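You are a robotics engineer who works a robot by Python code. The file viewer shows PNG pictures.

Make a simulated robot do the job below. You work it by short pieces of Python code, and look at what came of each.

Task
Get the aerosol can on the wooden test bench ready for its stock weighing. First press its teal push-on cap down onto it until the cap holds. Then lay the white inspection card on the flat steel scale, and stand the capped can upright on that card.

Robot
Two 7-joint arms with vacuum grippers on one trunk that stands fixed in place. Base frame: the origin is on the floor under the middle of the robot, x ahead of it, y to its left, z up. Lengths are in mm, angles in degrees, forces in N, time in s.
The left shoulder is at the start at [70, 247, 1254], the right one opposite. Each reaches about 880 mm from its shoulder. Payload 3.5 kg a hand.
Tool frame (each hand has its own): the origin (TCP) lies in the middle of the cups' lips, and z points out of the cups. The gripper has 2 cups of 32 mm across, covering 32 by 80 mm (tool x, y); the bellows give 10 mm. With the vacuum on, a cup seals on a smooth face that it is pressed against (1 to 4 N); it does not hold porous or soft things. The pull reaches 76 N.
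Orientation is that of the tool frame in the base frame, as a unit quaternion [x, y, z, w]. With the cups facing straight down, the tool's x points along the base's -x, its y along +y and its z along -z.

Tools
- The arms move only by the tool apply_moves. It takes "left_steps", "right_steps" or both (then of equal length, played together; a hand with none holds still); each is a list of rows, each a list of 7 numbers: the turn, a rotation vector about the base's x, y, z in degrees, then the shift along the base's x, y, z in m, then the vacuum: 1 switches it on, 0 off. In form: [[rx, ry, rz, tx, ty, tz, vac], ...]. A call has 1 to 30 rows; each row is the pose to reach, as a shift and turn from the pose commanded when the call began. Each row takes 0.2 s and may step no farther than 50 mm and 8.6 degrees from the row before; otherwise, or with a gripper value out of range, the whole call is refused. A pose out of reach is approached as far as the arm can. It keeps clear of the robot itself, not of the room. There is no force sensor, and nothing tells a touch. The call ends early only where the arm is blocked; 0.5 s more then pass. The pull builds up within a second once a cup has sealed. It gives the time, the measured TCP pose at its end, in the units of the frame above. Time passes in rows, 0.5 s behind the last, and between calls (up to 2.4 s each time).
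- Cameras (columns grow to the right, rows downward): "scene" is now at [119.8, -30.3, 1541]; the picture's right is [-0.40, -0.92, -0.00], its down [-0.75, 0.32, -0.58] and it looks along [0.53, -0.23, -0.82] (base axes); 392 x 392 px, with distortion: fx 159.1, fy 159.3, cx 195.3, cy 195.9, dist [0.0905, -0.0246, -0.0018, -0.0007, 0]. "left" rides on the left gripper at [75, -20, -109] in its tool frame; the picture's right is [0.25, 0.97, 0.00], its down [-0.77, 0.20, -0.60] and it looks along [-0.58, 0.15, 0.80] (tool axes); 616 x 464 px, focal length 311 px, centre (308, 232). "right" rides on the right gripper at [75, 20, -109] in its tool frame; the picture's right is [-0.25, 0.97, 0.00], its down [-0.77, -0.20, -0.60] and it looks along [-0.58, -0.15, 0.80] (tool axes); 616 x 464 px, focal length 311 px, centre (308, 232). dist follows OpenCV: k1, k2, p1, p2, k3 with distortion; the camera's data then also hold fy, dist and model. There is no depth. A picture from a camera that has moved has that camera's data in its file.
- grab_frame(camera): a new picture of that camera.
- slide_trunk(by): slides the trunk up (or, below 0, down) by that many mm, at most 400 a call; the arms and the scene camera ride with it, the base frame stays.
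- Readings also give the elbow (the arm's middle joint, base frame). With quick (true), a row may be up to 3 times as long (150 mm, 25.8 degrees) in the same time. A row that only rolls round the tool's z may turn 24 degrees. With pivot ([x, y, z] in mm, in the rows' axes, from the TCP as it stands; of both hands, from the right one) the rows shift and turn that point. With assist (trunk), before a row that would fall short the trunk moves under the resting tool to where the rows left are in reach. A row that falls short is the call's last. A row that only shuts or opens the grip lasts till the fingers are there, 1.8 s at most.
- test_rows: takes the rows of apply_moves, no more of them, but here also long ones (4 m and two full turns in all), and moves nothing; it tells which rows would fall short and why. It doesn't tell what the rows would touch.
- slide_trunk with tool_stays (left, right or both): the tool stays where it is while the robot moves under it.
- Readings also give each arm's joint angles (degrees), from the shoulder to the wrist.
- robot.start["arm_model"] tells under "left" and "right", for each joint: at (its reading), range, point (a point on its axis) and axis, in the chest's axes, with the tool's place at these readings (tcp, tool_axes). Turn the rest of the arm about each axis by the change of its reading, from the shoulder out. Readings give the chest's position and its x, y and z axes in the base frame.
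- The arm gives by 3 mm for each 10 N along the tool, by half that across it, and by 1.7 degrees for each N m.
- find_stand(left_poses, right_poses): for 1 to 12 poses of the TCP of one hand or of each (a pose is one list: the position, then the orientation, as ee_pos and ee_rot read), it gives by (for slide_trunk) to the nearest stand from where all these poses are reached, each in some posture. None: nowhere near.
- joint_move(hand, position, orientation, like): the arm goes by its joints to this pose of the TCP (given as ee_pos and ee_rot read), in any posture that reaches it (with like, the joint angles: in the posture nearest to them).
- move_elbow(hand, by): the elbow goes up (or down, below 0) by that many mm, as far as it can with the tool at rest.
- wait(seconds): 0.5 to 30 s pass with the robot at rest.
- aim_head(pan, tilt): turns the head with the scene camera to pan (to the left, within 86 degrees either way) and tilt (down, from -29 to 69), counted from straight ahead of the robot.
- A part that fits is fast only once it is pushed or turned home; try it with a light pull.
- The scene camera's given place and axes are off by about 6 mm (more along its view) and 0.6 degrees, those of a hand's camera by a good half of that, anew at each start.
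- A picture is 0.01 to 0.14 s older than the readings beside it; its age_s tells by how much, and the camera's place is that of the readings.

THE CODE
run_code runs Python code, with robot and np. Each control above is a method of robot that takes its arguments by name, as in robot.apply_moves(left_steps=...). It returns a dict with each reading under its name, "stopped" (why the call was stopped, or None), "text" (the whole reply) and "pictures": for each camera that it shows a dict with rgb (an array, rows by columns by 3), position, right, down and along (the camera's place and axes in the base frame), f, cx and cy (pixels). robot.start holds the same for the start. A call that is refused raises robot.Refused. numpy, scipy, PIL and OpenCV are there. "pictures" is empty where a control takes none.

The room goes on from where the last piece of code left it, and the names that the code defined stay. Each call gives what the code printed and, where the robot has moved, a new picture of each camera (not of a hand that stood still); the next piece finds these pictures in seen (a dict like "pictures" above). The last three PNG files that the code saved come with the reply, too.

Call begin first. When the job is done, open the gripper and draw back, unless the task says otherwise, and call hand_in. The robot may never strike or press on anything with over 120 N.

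Request:
begin()

```text
The code runs in /workdir/runs/start0.
time: 0.0
left_ee_pos: [515.1, 36.1, 1290.4]
left_ee_rot: [0.0, 1.0, -0.001, 0.0]
left_joint angles: [151.7, -3.0, 43.0, 83.8, 45.9, -66.1, -3.0]
left_elbow: [260.9, 206.3, 1554.3]
right_ee_pos: [431.2, -465.3, 1221.5]
right_ee_rot: [0.0, 1.0, -0.001, 0.0]
right_joint angles: [155.5, -2.0, -47.8, 108.3, -31.9, -51.5, -18.7]
right_elbow: [236.0, -257.2, 1571.8]
trunk travel left (down, up): [-750.0, 90.0]
chest position: [0.6, -0.1, 1254.3]
chest axes: [[1.0, 0.0004, -0.0001], [-0.0004, 1.0, 0.0001], [0.0001, -0.0001, 1.0]]
head pan, tilt: [-23.5, 54.7]
at 0 s; pictures: scene, right, left
```

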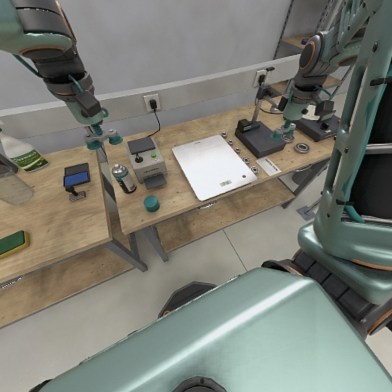

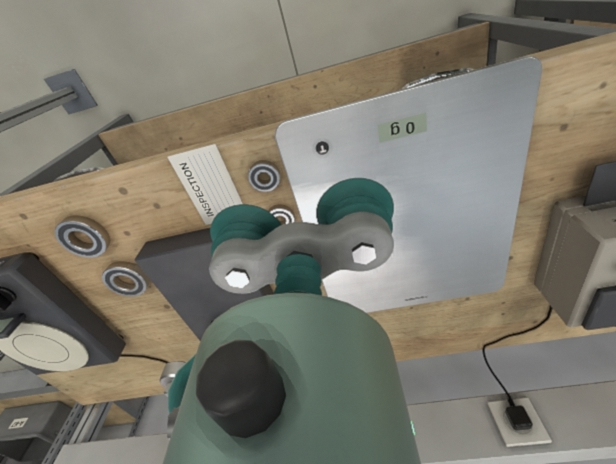

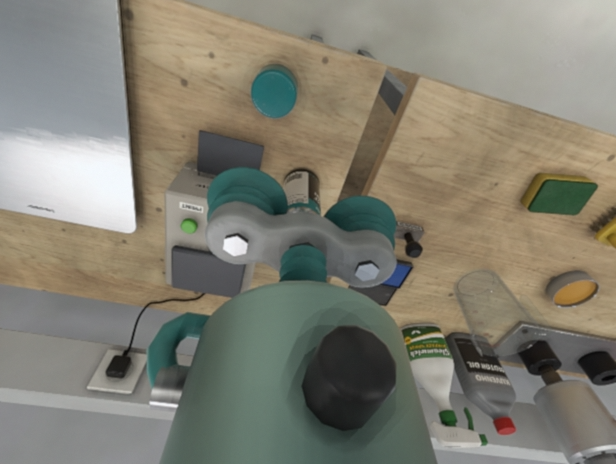

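```python
import cv2, PIL.Image as I
S=robot.start
print({k:v for k,v in S.items() if k not in('pictures','text')})
for k,p in S['pictures'].items():
    print(k,{a:b for a,b in p.items() if a!='rgb'})
def up(img,name,box=None,s=3):
    a=img if box is None else img[box[1]:box[3],box[0]:box[2]]
    I.fromarray(cv2.resize(a,None,fx=s,fy=s,interpolation=cv2.INTER_CUBIC)).save(name)
up(S['pictures']['scene']['rgb'],'a.png',(60,60,360,260),4)
up(S['pictures']['left']['rgb'],'b.png',None,2)
up(S['pictures']['right']['rgb'],'c.png',None,2)
```

```text
{'stopped': None, 'time': 0.0, 'left_ee_pos': [515.1, 36.1, 1290.4], 'left_ee_rot': [0.0, 1.0, -0.001, 0.0], 'left_joint angles': [151.7, -3.0, 43.0, 83.8, 45.9, -66.1, -3.0], 'left_elbow': [260.9, 206.3, 1554.3], 'right_ee_pos': [431.2, -465.3, 1221.5], 'right_ee_rot': [0.0, 1.0, -0.001, 0.0], 'right_joint angles': [155.5, -2.0, -47.8, 108.3, -31.9, -51.5, -18.7], 'right_elbow': [236.0, -257.2, 1571.8], 'trunk travel left (down, up)': [-750.0, 90.0], 'chest position': [0.6, -0.1, 1254.3], 'chest axes': [[1.0, 0.0004, -0.0001], [-0.0004, 1.0, 0.0001], [0.0001, -0.0001, 1.0]], 'head pan, tilt': [-23.5, 54.7], 'arm_model': {'left': {'at': [151.67, -2.96, 43.04, 83.85, 45.91, -66.14, -3.05], 'range': [[-66.0, 170.0], [-23.0, 147.0], [-147.0, 147.0], [2.0, 144.0], [-84.0, 84.0], [-115.0, 115.0], [-172.0, 172.0]], 'point': [[69.8, 174.4, 0.1], [69.8, 246.9, 0.1], [120.6, 241.3, 94.3], [258.6, 207.3, 302.4], [443.7, 33.0, 258.8], [514.6, 36.8, 227.4], [514.6, 36.8, 172.4]], 'axis': [[0.0, -1.0, 0.0001], [-0.8803, 0.0001, 0.4744], [-0.4737, 0.0516, -0.8791], [0.6187, 0.7299, -0.2906], [0.4038, 0.0218, 0.9146], [0.0536, -0.9986, 0.0001], [-0.0002, 0.0001, 1.0]], 'slides': [False, False, False, False, False, False, False], 'tcp': [514.6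, 36.8, 37.4], 'tool_axes': [[-1.0, -0.0004, -0.0002], [-0.0004, 1.0, -0.0001], [0.0002, -0.0001, -1.0]]}, 'right': {'at': [155.48, -2.05, -47.8, 108.28, -31.89, -51.55, -18.66], 'range': [[-66.0, 170.0], [-23.0, 147.0], [-147.0, 147.0], [2.0, 144.0], [-84.0, 84.0], [-115.0, 115.0], [-172.0, 172.0]], 'point': [[69.8, -174.0, 0.1], [69.8, -246.6, 0.1], [114.3, -242.7, 97.6], [237.3, -256.8, 317.0], [373.6, -445.8, 206.5], [431.2, -465.3, 158.2], [431.2, -465.4, 103.2]], 'axis': [[0.0, -1.0, 0.0001], [0.9099, -0.0001, -0.4149], [0.4146, 0.0358, 0.9093], [0.664, 0.6713, -0.3292], [-0.5888, 0.1982, -0.7836], [-0.3204, -0.9473, 0.0012], [0.0003, -0.0014, -1.0]], 'slides': [False, False, False, False, False, False, False], 'tcp': [431.3, -465.6, -31.8], 'tool_axes': [[-1.0, 0.0005, -0.0003], [0.0005, 1.0, -0.0014], [0.0003, -0.0014, -1.0]]}}}
scene {'position': array([ 119.8,  -30.3, 1541. ]), 'right': array([-3.978e-01, -9.175e-01, -1.000e-04]), 'down': array([-0.7486,  0.3246, -0.5782]), 'along': array([ 0.5305, -0.23  , -0.8159]), 'f': 159.1, 'cx': 195.3, 'cy': 195.9, 'fy': 159.3, 'dist': array([ 0.0905, -0.0246, -0.0018, -0.0007,  0.    ]), 'model': 'radial', 'age_s': 0.091}
right {'position': array([ 356.9, -445.2, 1331.3]), 'right': array([ 0.2539,  0.9673, -0.001 ]), 'down': array([ 0.7705, -0.2016,  0.6046]), 'along': array([ 0.5847, -0.1543, -0.7965]), 'f': 310.8, 'cx': 308.0, 'cy': 232.0, 'age_s': 0.093}
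left {'position': array([ 438.5,   17. , 1398.8]), 'right': array([-2.525e-01,  9.676e-01,  6.000e-04]), 'down': array([0.7719, 0.201 , 0.6031]), 'along': array([ 0.5834,  0.1527, -0.7977]), 'f': 310.8, 'cx': 308.0, 'cy': 232.0, 'age_s': 0.083}
at 0 s; pictures: a.png, b.png, c.png
```

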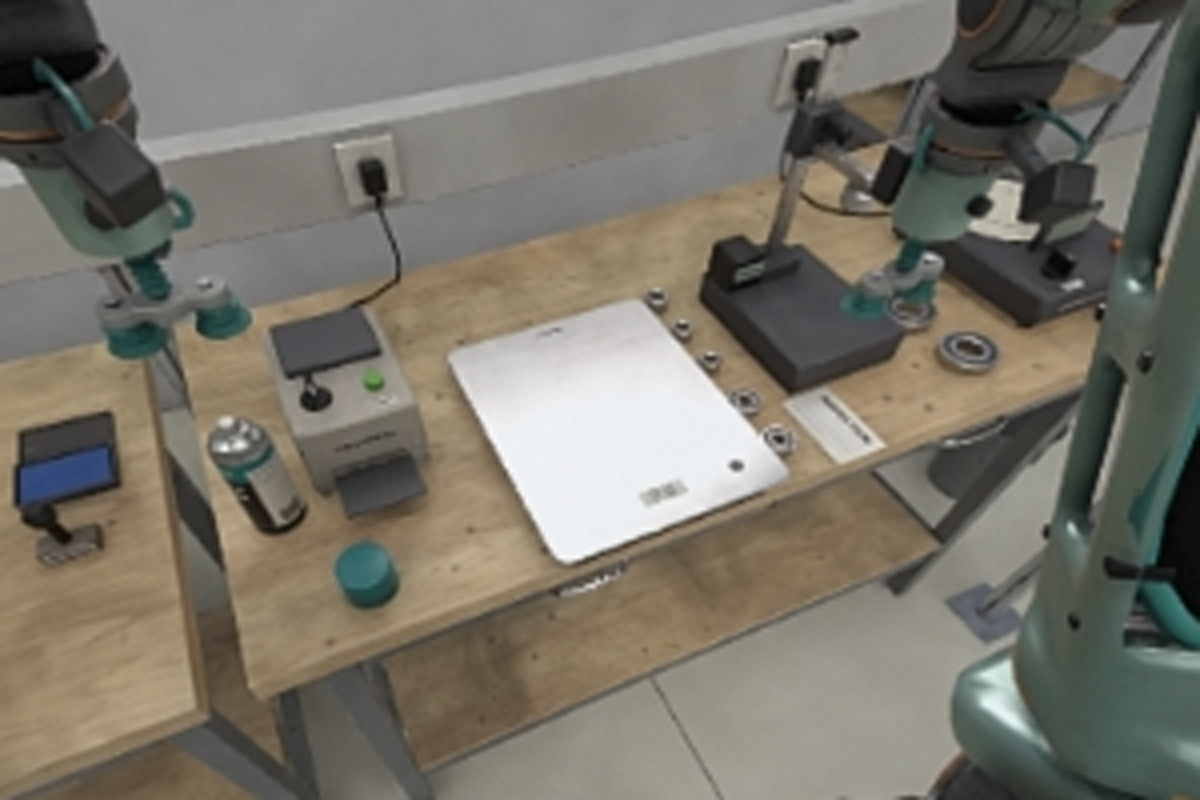

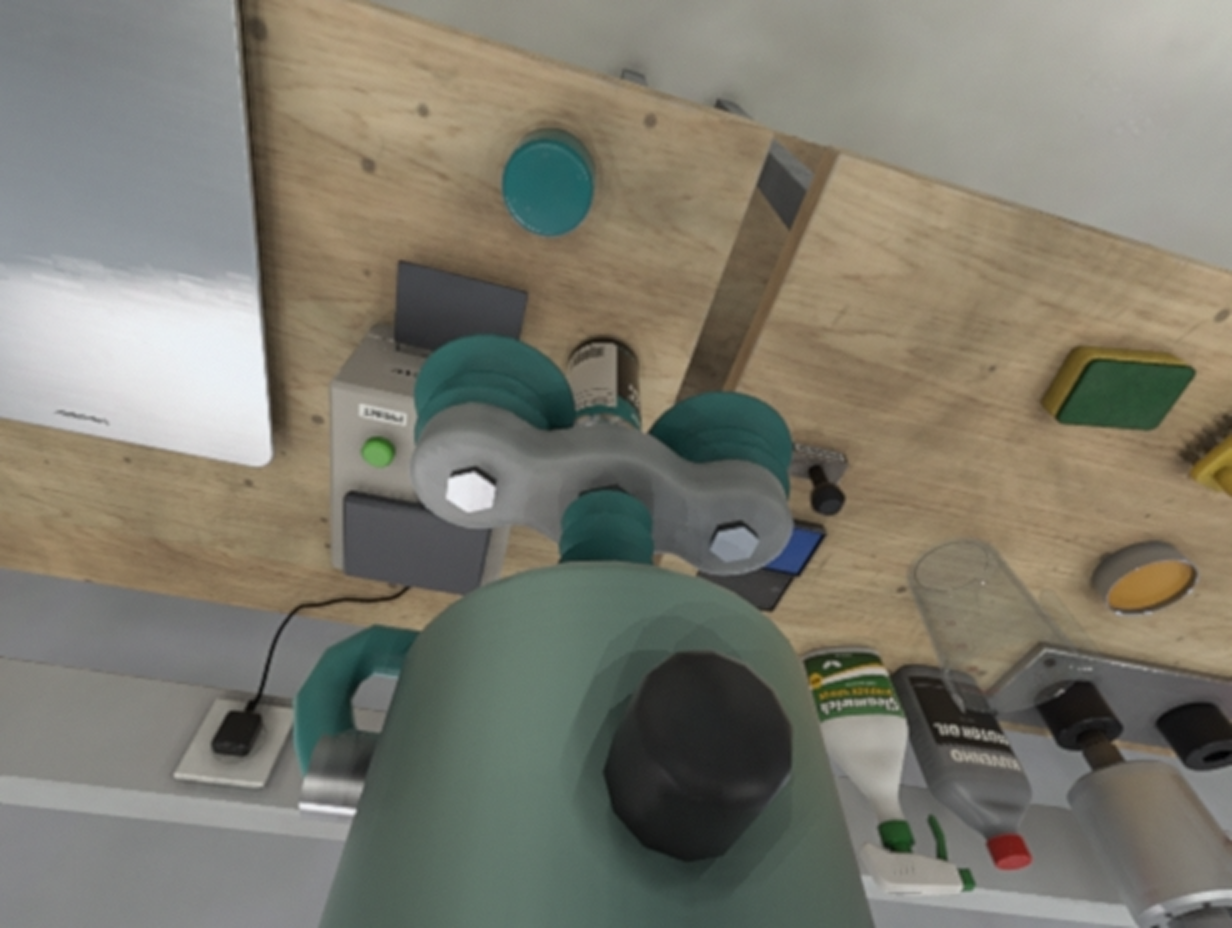

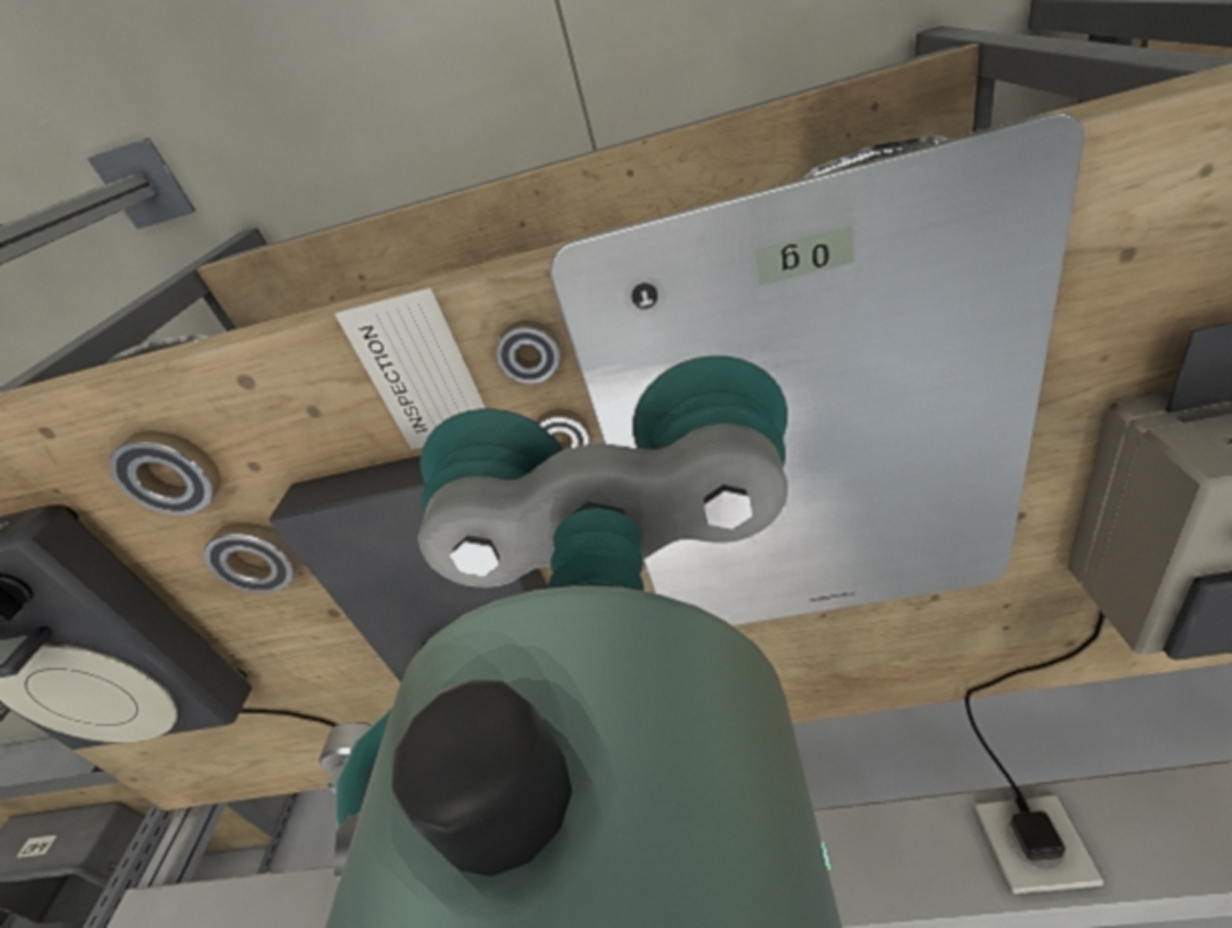

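```python
from scipy.spatial.transform import Rotation as R
np.set_printoptions(precision=1,suppress=True,linewidth=160)
def ray(p,u,v):
    if 'dist' in p:
        K=np.array([[p['f'],0,p['cx']],[0,p['fy'],p['cy']],[0,0,1]])
        x,y=cv2.undistortPoints(np.array([[[u,v]]],float),K,np.array(p['dist']))[0,0]
    else:
        x,y=(u-p['cx'])/p['f'],(v-p['cy'])/p['f']
    d=np.array(p['right'])*x+np.array(p['down'])*y+np.array(p['along'])
    return np.array(p['position'],float),d/np.linalg.norm(d)
def onz(p,u,v,z):
    o,d=ray(p,u,v); return o+d*(z-o[2])/d[2]
def tri(*obs):
    A=np.zeros((3,3));b=np.zeros(3);rs=[ray(*o) for o in obs]
    for o,d in rs:
        M=np.eye(3)-np.outer(d,d);A+=M;b+=M@o
    X=np.linalg.solve(A,b)
    return X,np.array([np.linalg.norm(np.cross(X-o,d)) for o,d in rs])
def proj(p,X):
    X=np.atleast_2d(X)-p['position']
    x=X@p['right']/(X@p['along']);y=X@p['down']/(X@p['along'])
    if 'dist' in p:
        k1,k2,p1,p2,k3=p['dist'];r=x*x+y*y;c=1+k1*r+k2*r*r+k3*r**3
        x,y=x*c+2*p1*x*y+p2*(r+2*x*x),y*c+p1*(r+2*y*y)+2*p2*x*y
    return np.c_[p['cx']+p['f']*x,p['cy']+p.get('fy',p['f'])*y]
P0=S['pictures'];sc,le,ri=P0['scene'],P0['left'],P0['right']
def s(u,v):return (sc,u/4+60-.4,v/4+60-.4)
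def l(u,v):return (le,u/2-.25,v/2-.25)
def r(u,v):return (ri,u/2-.25,v/2-.25)
print('cap',tri(s(365,568),l(548,186)))
print('green',tri(s(373,380),l(378,452)))
print('tare',tri(s(736,465),r(645,295)))
print('logo',tri(s(551,332),r(832,597),l(82,417)))
print('knot',tri(l(368,164),r(1127,255)))
print('knot',tri(l(423,110),r(1206,171)))
print('card',tri(s(840,463),r(431,289)),tri(s(886,446),r(336,313)),tri(s(826,386),r(411,448)))
print('bench corner',tri(s(258,698),l(775,130)))
for z in (880,900,920):
    print(z,onz(*s(283,510),z),onz(*l(604,365),z))
```

```text
cap (array([548.9,  -3.2, 955.8]), array([2., 2.]))
green (array([ 727.6,  -81.2, 1048.3]), array([2., 2.]))
tare (array([ 515.2, -465.4,  949.4]), array([4.9, 4.9]))
logo (array([ 847.5, -362.6,  942.5]), array([8.3, 2.8, 6.2]))
knot (array([ 585.5, -137.1,  895.6]), array([3.3, 3.3]))
knot (array([539.4, -99.8, 895.6]), array([3.1, 3.1]))
card (array([ 483.1, -605.6,  924.8]), array([4.1, 4.1])) (array([ 481.3, -673.8,  928.6]), array([4.6, 4.6])) (array([ 604.5, -678. ,  925.3]), array([7.2, 7.2]))
bench corner (array([486.1, 146.3, 882.5]), array([4.5, 4.5]))
880 [735.7  71.9 880. ] [708.2  75.6 880. ]
900 [717.   68.8 900. ] [697.8  73.4 900. ]
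920 [698.4  65.7 920. ] [687.4  71.1 920. ]
at 0 s; pictures: none, as the robot has not moved
```

```python
DOWN=R.from_quat([0,1,0,0])
cmd={h:[np.array(S[h+'_ee_pos'],float),R.from_quat(S[h+'_ee_rot'])] for h in('left','right')}
vac={'left':0,'right':0}
last={'r':S}
def show(r):
    print('t',r['time'],'stopped',r['stopped'],*[f"| {h} {r[h+'_ee_pos']} rv {np.round((R.from_quat(r[h+'_ee_rot'])*DOWN.inv()).as_rotvec(degrees=True),2).tolist()}" for h in('left','right') if h+'_ee_pos' in r])
def mkrows(h,pos,rot,step,astep,v,ease=True):
    p0,r0=cmd[h]
    dp=np.array(pos,float)-p0; rv=(rot*r0.inv()).as_rotvec(degrees=True)
    n=max(1,int(np.ceil(max(np.linalg.norm(dp)/step,np.linalg.norm(rv)/astep))))
    if ease and n>2:
        n=int(np.ceil(n*1.3))+1
        t=np.arange(1,n+1)/n; t=t-0.3*np.sin(2*np.pi*t)/(2*np.pi)*1.0
    else: t=np.arange(1,n+1)/n
    return dp,rv,t
def go(h,pos=None,rot=None,step=35,astep=6,v=None,d=None,ease=True,quiet=False,**kw):
    if v is not None: vac[h]=v
    if pos is None: pos=cmd[h][0]+(np.array(d,float) if d is not None else 0)
    if rot is None: rot=cmd[h][1]
    dp,rv,t=mkrows(h,pos,rot,step,astep,vac[h],ease)
    t0=0
    for i in range(0,len(t),30):
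        tt=t[i:i+30]
        rows=[[*(rv*(a-t0)),*(dp*(a-t0)/1000),vac[h]] for a in tt]
        rows=[[float(x) for x in q] for q in rows]
        r=robot.apply_moves(**{h+'_steps':rows},**kw)
        cmd[h]=[cmd[h][0]+dp*(tt[-1]-t0),R.from_rotvec(rv*(tt[-1]-t0),degrees=True)*cmd[h][1]]
        t0=tt[-1]; last['r']=r
        if r['stopped']:
            print('STOPPED',r['text']); 
            cmd[h]=[np.array(r[h+'_ee_pos'],float),R.from_quat(r[h+'_ee_rot'])]
            break
    if not quiet: show(r)
    return r
def pic(c): return robot.grab_frame(camera=c)['pictures'][c]
V={}
r_=go('left',[630,36,1290],DOWN); print(r_['text']); print(r_['pictures'].keys())
V['l1']=pic('left')
go('left',[630,-60,1290]); V['l2']=pic('left')
go('left',[630,150,1290]); V['l3']=pic('left')
for k in V: up(V[k]['rgb'],k+'.png',None,2)
```

```text
t 1.9 stopped None | left [630.2, 36.6, 1289.4] rv [-0.11, 0.11, 0.0] | right [431.2, -465.6, 1221.3] rv [-0.11, 0.0, 0.0]
time: 1.9
left_ee_pos: [630.2, 36.6, 1289.4]
left_ee_rot: [0.0, 1.0, -0.001, -0.001]
left_joint angles: [137.0, -15.8, 21.9, 50.3, 36.4, -83.3, -9.7]
left_elbow: [322.6, 136.5, 1483.1]
right_ee_pos: [431.2, -465.6, 1221.3]
right_ee_rot: [0.0, 1.0, -0.001, 0.0]
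right_joint angles: [155.5, -2.0, -47.8, 108.3, -31.9, -51.5, -18.7]
right_elbow: [237.8, -257.5, 1571.7]
left joints allow a turn about the tool's z of: [260.0, -10.0]
trunk travel left (down, up): [-750.0, 90.0]
chest position: [0.9, -0.2, 1254.3]
chest axes: [[1.0, 0.0, -0.0004], [0.0, 1.0, 0.0002], [0.0004, -0.0002, 1.0]]
head pan, tilt: [-23.5, 54.7]
dict_keys([])
t 5.0 stopped None | left [629.3, -58.4, 1290.6] rv [-0.11, 0.11, 0.0] | right [430.9, -465.2, 1221.6] rv [-0.11, 0.0, 0.0]
t 7.3 stopped None | left [628.6, 151.9, 1290.2] rv [-0.11, 0.0, 0.0] | right [431.0, -465.1, 1221.6] rv [-0.11, 0.0, 0.0]
at 7 s; pictures: scene, left, l1.png, l2.png, l3.png
```

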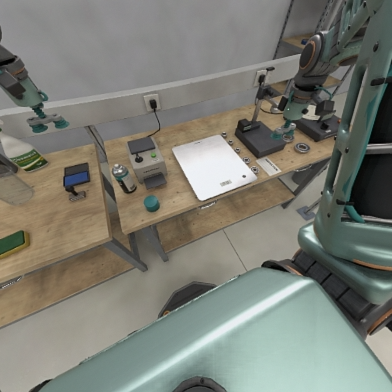

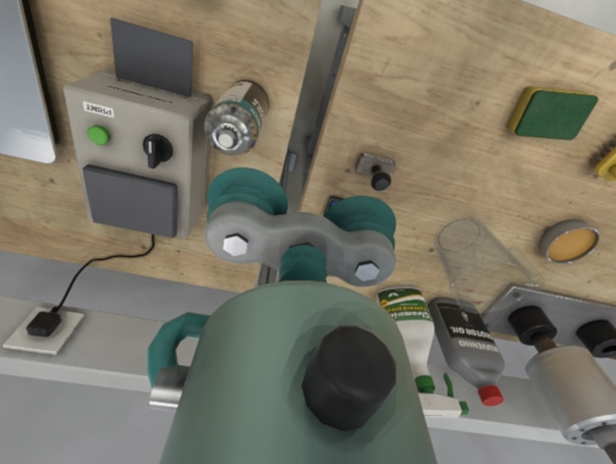

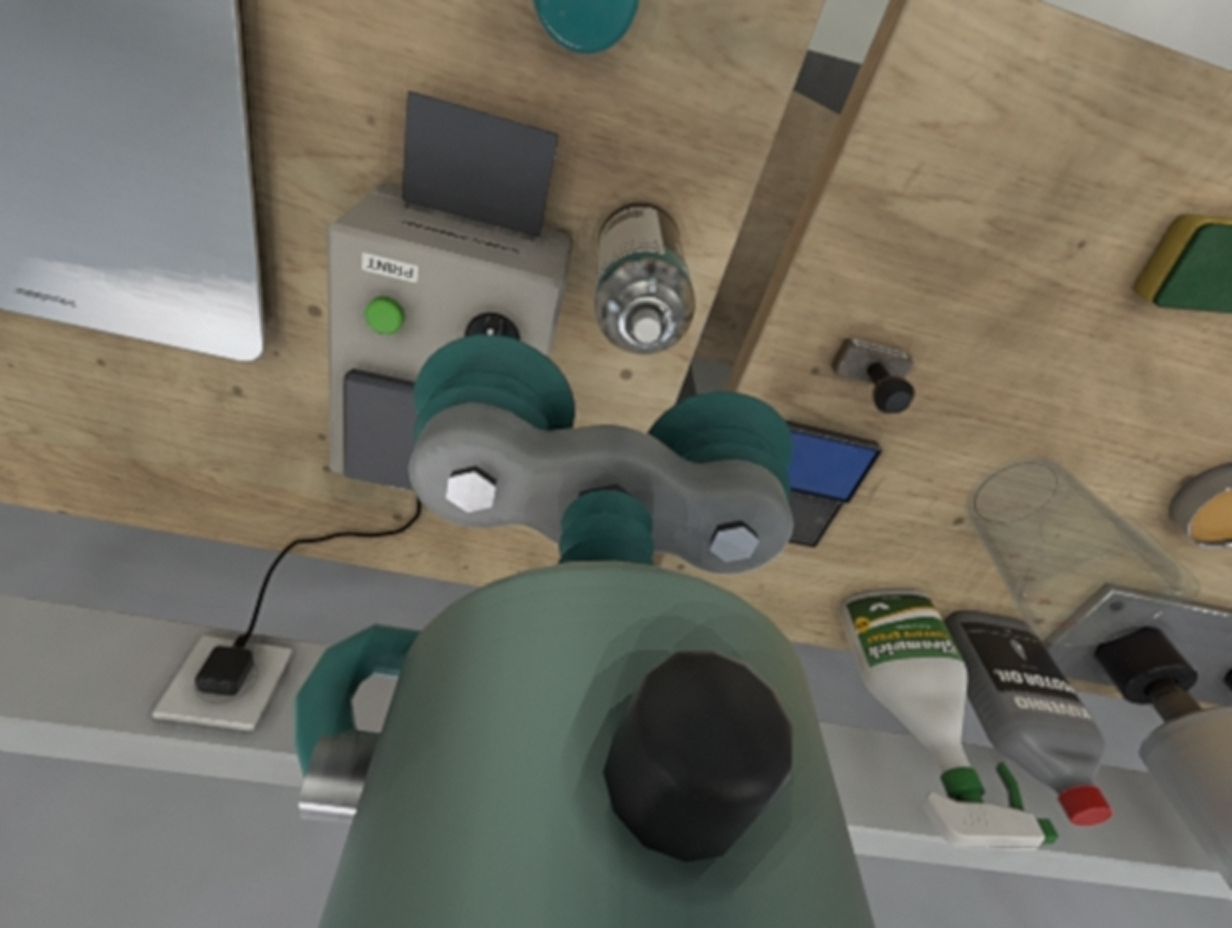

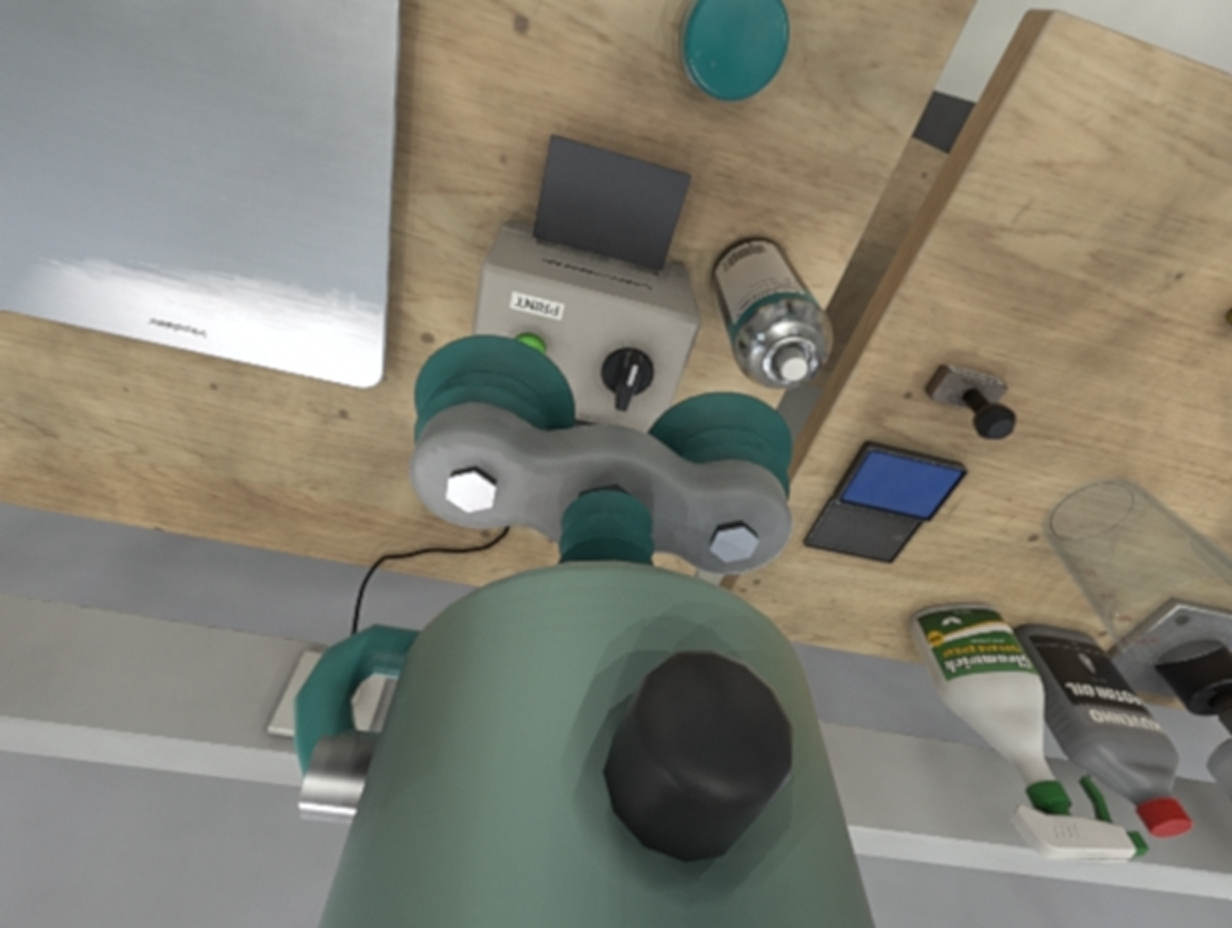

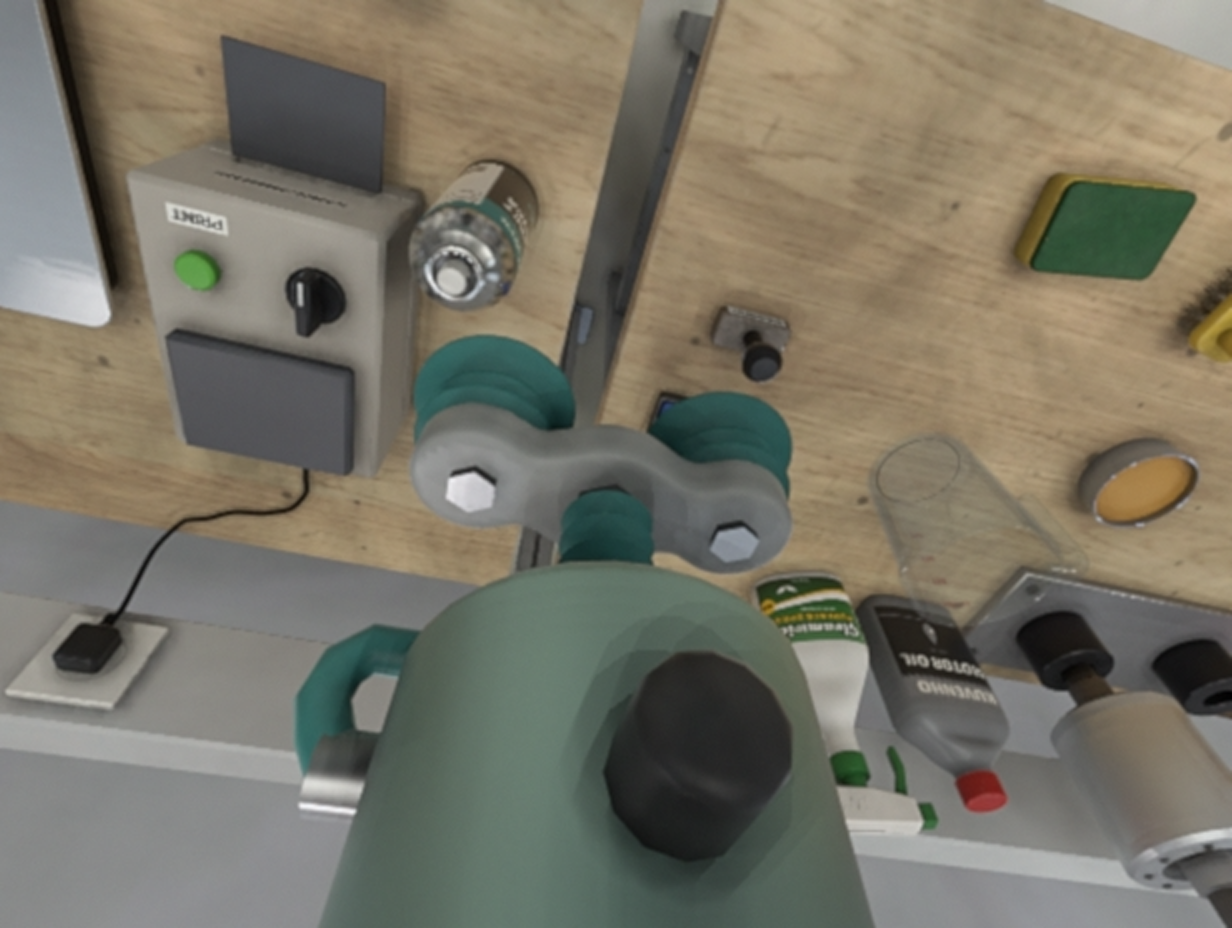

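```python
V['l0']=le
def q(k,u,v):return (V[k],u/2-.25,v/2-.25)
print('nozzle',tri(q('l1',645,326),q('l2',793,367),q('l3',452,278)))
print('green',tri(q('l0',378,452),q('l1',384,315),q('l3',196,270)))
print('knotA',tri(q('l0',318,420),q('l1',314,311),q('l2',428,339)))
print('knotB',tri(q('l0',248,483),q('l1',228,390),q('l2',343,413),q('l3',103,361)))
print('knotC',tri(q('l0',368,164),q('l2',521,23)))
print('knotD',tri(q('l0',367,272),q('l1',371,120),q('l2',502,159)))
print('cap',tri(q('l0',548,186),q('l2',736,40)))
print('logo',tri(q('l0',82,417),q('l1',45,298),q('l2',178,327)))
print('tray',tri(q('l0',399,261),q('l1',409,92),q('l2',552,135),q('l3',222,36)))
for k in V: print(k,V[k]['position'],V[k]['right'].round(4).tolist(),V[k]['along'].round(4).tolist())
```

```text
nozzle (array([ 702. ,   74.2, 1054.8]), array([1. , 0.7, 1. ]))
green (array([ 755.5,  -88.7, 1012.6]), array([0.4, 0.9, 0.7]))
knotA (array([ 826.3, -176.7,  897.9]), array([1.2, 1.2, 1.1]))
knotB (array([ 926.5, -251.1,  896.1]), array([0.8, 5.8, 2.7, 2.5]))
knotC (array([ 582. , -134.5,  898.3]), array([0.9, 0.9]))
knotD (array([ 668.4, -135.4,  892. ]), array([1.1, 0.8, 0.7]))
cap (array([554.7,  -1.2, 934.6]), array([1.2, 1.2]))
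logo (array([ 847.2, -364.2,  934.5]), array([1.3, 1.6, 1.5]))
tray (array([ 636.9, -100.8,  928.4]), array([1.2, 1.3, 0.8, 0.6]))
l1 [ 554.7   17.  1398.5] [-0.252, 0.9677, 0.0012] [0.5841, 0.153, -0.7971]
l2 [ 553.3  -76.7 1397.4] [-0.2528, 0.9675, -0.0003] [0.582, 0.1519, -0.7989]
l3 [ 553.9  132.2 1397.9] [-0.2541, 0.9672, -0.0007] [0.5835, 0.1527, -0.7976]
l0 [ 438.5   17.  1398.8] [-0.2525, 0.9676, 0.0006] [0.5834, 0.1527, -0.7977]
at 7 s; pictures: none, as the robot has not moved
```

```python
def yaw(a): return R.from_euler('z',a,degrees=True)*DOWN
def test(h,*poses):
    p0,r0=cmd[h]
    rows=[[*map(float,(rot*r0.inv()).as_rotvec(degrees=True)),*map(float,(np.array(p)-p0)/1000),vac[h]] for p,rot in poses]
    print(robot.test_rows(**{h+'_steps':rows})['text'])
for a in (-90,-45,45,90):
    print(a); test('left',([620,36,1200],yaw(0)),([620,36,1200],yaw(a)))
print('to scale'); test('left',([702,50,1150],yaw(0)),([640,-340,1150],yaw(0)),([640,-340,1100],yaw(0)))
print('right to can'); test('right',([600,-340,1200],yaw(0)),([702,50,1150],yaw(0)),([702,50,1060],yaw(0)))
for a in (-90,90):
    print('right card',a); test('right',([520,-640,1150],yaw(a)),([540,-640,900],yaw(a)))
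```

```text
-90
every row is in reach
-45
every row is in reach
45
every row is in reach
90
every row is in reach
to scale
left hand would fall short: row 2, 3 (row 2: joint 2 at its end (1 is at the shoulder); short by 290.0 mm and 0.0 degrees; no clear posture reaches the last pose from here; with assist the robot looks for a place from which the rows are in reach)
right to can
right hand would fall short: row 2, 3 (row 2: joint 2 at its end (1 is at the shoulder); short by 17.0 mm and 0.0 degrees; no clear posture reaches the last pose from here; it does with the tool turned by [21.0, -21.0, 0.0] degrees about the base axes; with assist the robot looks for a place from which the rows are in reach)
right card -90
every row is in reach
right card 90
every row is in reach
at 7 s; pictures: scene
```

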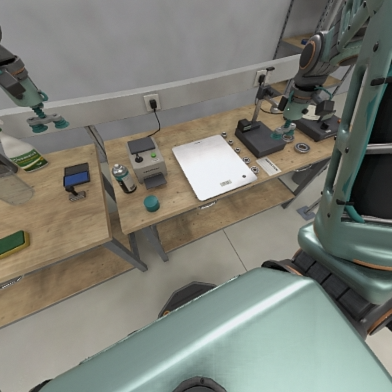

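```python
def pose(p,rot): return [*map(float,p),*map(float,rot.as_quat())]
for a in (0,-45,45,90):
    off=yaw(a).apply([0,-24,0])
    ps=[pose(np.array([702,74,z])+off,yaw(a)) for z in (1055,1130)]+[pose([660,-340,1095],yaw(a))]
    print(a,off,robot.find_stand(right_poses=ps)['text'])
ps=[pose([702,50,z],yaw(0)) for z in (1055,1130)]+[pose([620,-280,1095],yaw(0))]
print('left',robot.find_stand(left_poses=ps)['text'])
test('right',([600,-340,1200],yaw(0)),([680,0,1150],yaw(0)),([702,50,1060],yaw(0)))
test('right',([600,-340,1200],yaw(0)),([680,0,1100],yaw(0)),([702,50,1100],yaw(0)))
```

```text
0 [  0. -24.   0.] by: None
-45 [-17. -17.   0.] by: None
45 [ 17. -17.   0.] by: None
90 [24. -0.  0.] by: None
left by: None
right hand would fall short: row 3 (row 3: joint 2 at its end (1 is at the shoulder); short by 12.0 mm and 0.0 degrees; no clear posture reaches the last pose from here; it does with the tool turned by [21.0, -21.0, 0.0] degrees about the base axes; with assist the robot looks for a place from which the rows are in reach)
right hand would fall short: row 3 (row 3: joint 2 at its end (1 is at the shoulder); short by 9.0 mm and 0.0 degrees; no clear posture reaches the last pose from here; it does with the tool turned by [21.0, -21.0, 0.0] degrees about the base axes; with assist the robot looks for a place from which the rows are in reach)
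at 7 s; pictures: scene
```

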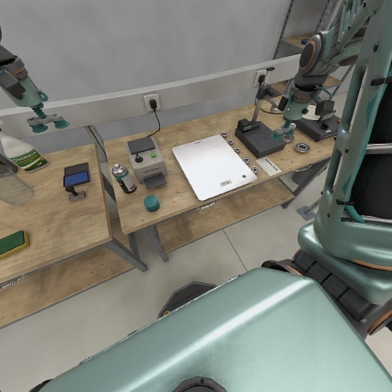

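```python
def testq(h,*poses):
    p0,r0=cmd[h]
    rows=[[*map(float,(rot*r0.inv()).as_rotvec(degrees=True)),*map(float,(np.array(p)-p0)/1000),vac[h]] for p,rot in poses]
    return robot.test_rows(**{h+'_steps':rows})['text'][:150]
for a in (0,-30,-60,30):
    off=yaw(a).apply([0,-24,0])
    for z in (1055,1110):
        print('R',a,z,testq('right',([560,-340,1150],yaw(a)),(np.array([702,74,z])+off,yaw(a))))
for x in (540,580):
  for y in (0,-50,-100,-150):
    print(x,y,'R',testq('right',([560,-340,1150],yaw(0)),([x,y,1060],yaw(0))),'| L',testq('left',([600,50,1150],yaw(0)),([x,y,1060],yaw(0))))
print(testq('right',([560,-340,1150],yaw(0)),([680,-340,1095],yaw(0))))
print(testq('left',([600,50,1150],yaw(0)),([702,98,1055],yaw(0))),testq('left',([600,50,1150],yaw(0)),([555,24,935],yaw(0))))
```

```text
R 0 1055 right hand would fall short: row 2 (row 2: joint 2 at its end (1 is at the shoulder); short by 8.0 mm and 0.0 degrees; no clear posture reaches the la
R 0 1110 right hand would fall short: row 2 (row 2: joint 2 at its end (1 is at the shoulder); short by 8.0 mm and 0.0 degrees; no clear posture reaches the la
R -30 1055 every row is in reach
R -30 1110 every row is in reach
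R -60 1055 right hand would fall short: row 2 (row 2: joint 2 at its end (1 is at the shoulder); short by 35.0 mm and 0.0 degrees; another posture of the arm rea
R -60 1110 right hand would fall short: row 2 (row 2: the arm would meet the robot's body; short by 56.0 mm and 0.0 degrees; another posture of the arm reaches t
R 30 1055 right hand would fall short: row 2 (row 2: joint 2 at its end (1 is at the shoulder); short by 23.0 mm and 0.0 degrees; no clear posture reaches the l
R 30 1110 right hand would fall short: row 2 (row 2: joint 2 at its end (1 is at the shoulder); short by 24.0 mm and 0.0 degrees; no clear posture reaches the l
540 0 R every row is in reach | L every row is in reach
540 -50 R every row is in reach | L every row is in reach
540 -100 R every row is in reach | L every row is in reach
540 -150 R every row is in reach | L left hand would fall short: row 2 (row 2: the arm would meet the robot's body; short by 44.0 mm and 0.0 degrees; no clear posture reaches the last pos
580 0 R every row is in reach | L every row is in reach
580 -50 R every row is in reach | L every row is in reach
580 -100 R every row is in reach | L left hand would fall short: row 2 (row 2: the arm would meet the robot's body; short by 11.0 mm and 0.0 degrees; another posture of the arm reaches th
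580 -150 R every row is in reach | L left hand would fall short: row 2 (row 2: the arm would meet the robot's body; short by 74.0 mm and 0.0 degrees; no clear posture reaches the last pos
every row is in reach
every row is in reach every row is in reach
at 7 s; pictures: scene
```

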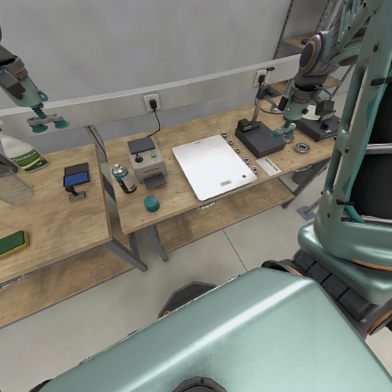

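```python
def snap(h,key):
    r=robot.grab_frame(camera=h); p=dict(r['pictures'][h])
    rr=r if h+'_ee_pos' in r else last['r']
    p['tcp']=np.array(rr[h+'_ee_pos'],float);p['rot']=R.from_quat(rr[h+'_ee_rot']);p['cmd']=(cmd[h][0].copy(),cmd[h][1])
    V[key]=p; return p
print(robot.grab_frame(camera='left').keys())
go('left',[700,74,1200],yaw(0))
for i,(a,z) in enumerate([(0,1160),(45,1160),(90,1160),(-45,1160),(-90,1160)]):
    r_=go('left',[700,74,z],yaw(a),astep=8)
    if r_['stopped']: break
    snap('left',f'c{i}')
def mosaic(keys,name,cols=2,s=1):
    ims=[V[k]['rgb'] for k in keys]
    while len(ims)%cols: ims.append(np.zeros_like(ims[0]))
    m=np.vstack([np.hstack(ims[i:i+cols]) for i in range(0,len(ims),cols)])
    up(m,name,None,s)
mosaic([k for k in V if k[0]=='c'],'m.png')
```

```text
dict_keys(['stopped', 'text', 'taken', 'pictures'])
t 9.2 stopped None | left [700.7, 75.6, 1199.2] rv [-0.11, 0.11, 0.11] | right [430.8, -465.5, 1221.5] rv [-0.11, 0.0, 0.0]
t 10.1 stopped None | left [700.6, 74.1, 1160.9] rv [-0.11, 0.0, 0.11] | right [430.7, -465.5, 1221.6] rv [-0.11, 0.0, 0.0]
t 12.4 stopped None | left [700.2, 74.9, 1161.7] rv [0.24, 0.12, 45.28] | right [430.9, -465.5, 1221.4] rv [-0.11, 0.0, 0.0]
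t 14.6 stopped None | left [700.4, 75.3, 1161.2] rv [0.13, 0.0, 89.84] | right [431.0, -465.5, 1221.4] rv [-0.11, 0.0, 0.0]
t 19.9 stopped None | left [698.7, 74.8, 1160.3] rv [0.24, -0.35, -44.92] | right [430.9, -465.4, 1221.5] rv [-0.11, 0.0, 0.0]
t 22.1 stopped None | left [700.4, 74.1, 1160.1] rv [0.13, 0.0, -90.16] | right [430.9, -465.6, 1221.4] rv [-0.11, 0.0, 0.0]
at 22 s; pictures: scene, left, m.png
```

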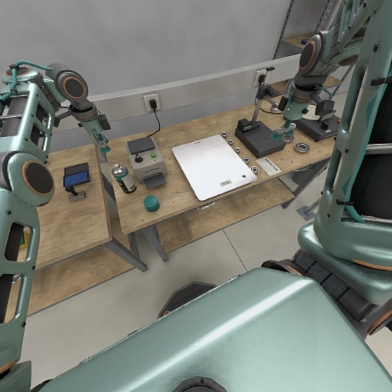

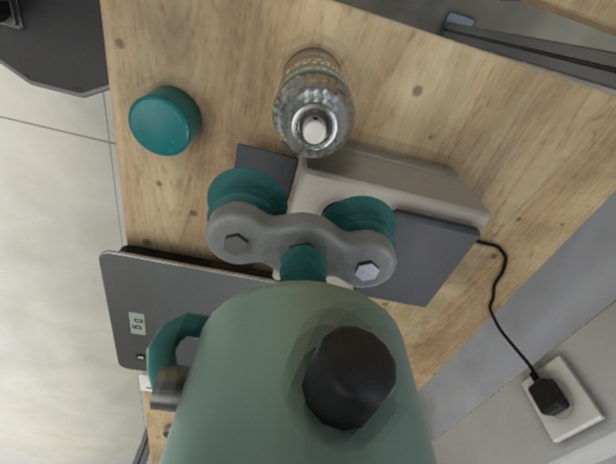

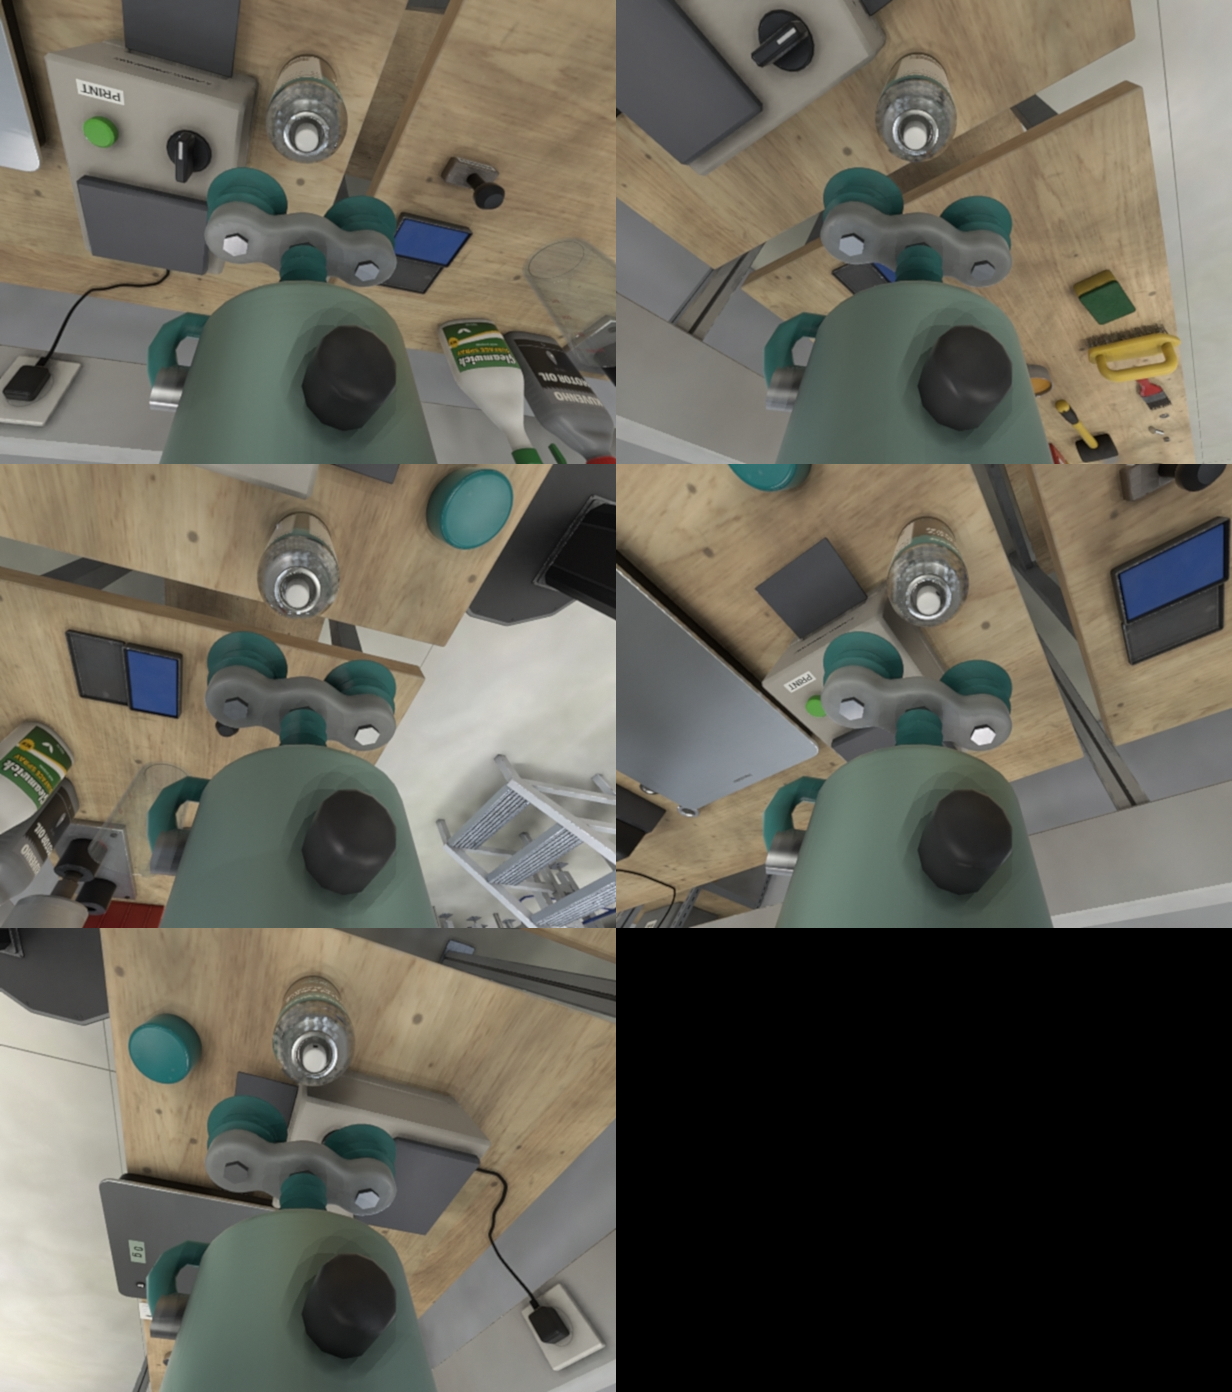

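```python
go('left',[555,0,1160],yaw(-90))
for i,(a,z) in enumerate([(-90,1100),(-45,1100),(0,1100),(45,1100),(90,1100),(0,1020)]):
    if i==5: go('left',[555,0,1100],yaw(a),astep=8)
    r_=go('left',[555,0,z],yaw(a),astep=8)
    if r_['stopped']: break
    snap('left',f'k{i}')
mosaic([k for k in V if k[0]=='k'],'m.png')
```

```text
t 25.6 stopped None | left [554.5, 1.2, 1159.7] rv [0.13, -0.13, -90.16] | right [430.8, -465.6, 1221.4] rv [-0.11, 0.0, 0.0]
t 26.6 stopped None | left [554.3, -2.2, 1101.4] rv [0.13, 0.0, -90.16] | right [431.9, -467.0, 1222.7] rv [-0.11, 0.0, 0.0]
t 28.9 stopped None | left [554.7, 1.7, 1100.0] rv [0.0, -0.24, -45.03] | right [431.7, -466.3, 1222.2] rv [-0.11, 0.0, 0.0]
t 31.1 stopped None | left [555.4, 1.2, 1100.0] rv [0.11, 0.0, 0.11] | right [431.7, -466.1, 1222.2] rv [-0.11, 0.0, 0.0]
t 33.3 stopped None | left [555.1, 1.2, 1100.1] rv [0.12, 0.12, 45.03] | right [431.7, -466.2, 1222.2] rv [-0.11, 0.0, 0.0]
t 35.5 stopped None | left [555.5, -0.3, 1100.5] rv [0.25, 0.25, 90.16] | right [431.7, -466.2, 1222.3] rv [-0.11, 0.0, 0.0]
t 39.3 stopped None | left [555.1, -0.6, 1100.6] rv [0.11, 0.23, -0.11] | right [431.7, -466.3, 1222.2] rv [-0.11, 0.0, 0.0]
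t 40.7 stopped None | left [555.4, 0.6, 1019.2] rv [0.11, 0.23, 0.0] | right [431.8, -466.3, 1222.1] rv [-0.11, 0.0, 0.0]
at 41 s; pictures: scene, left, m.png
```

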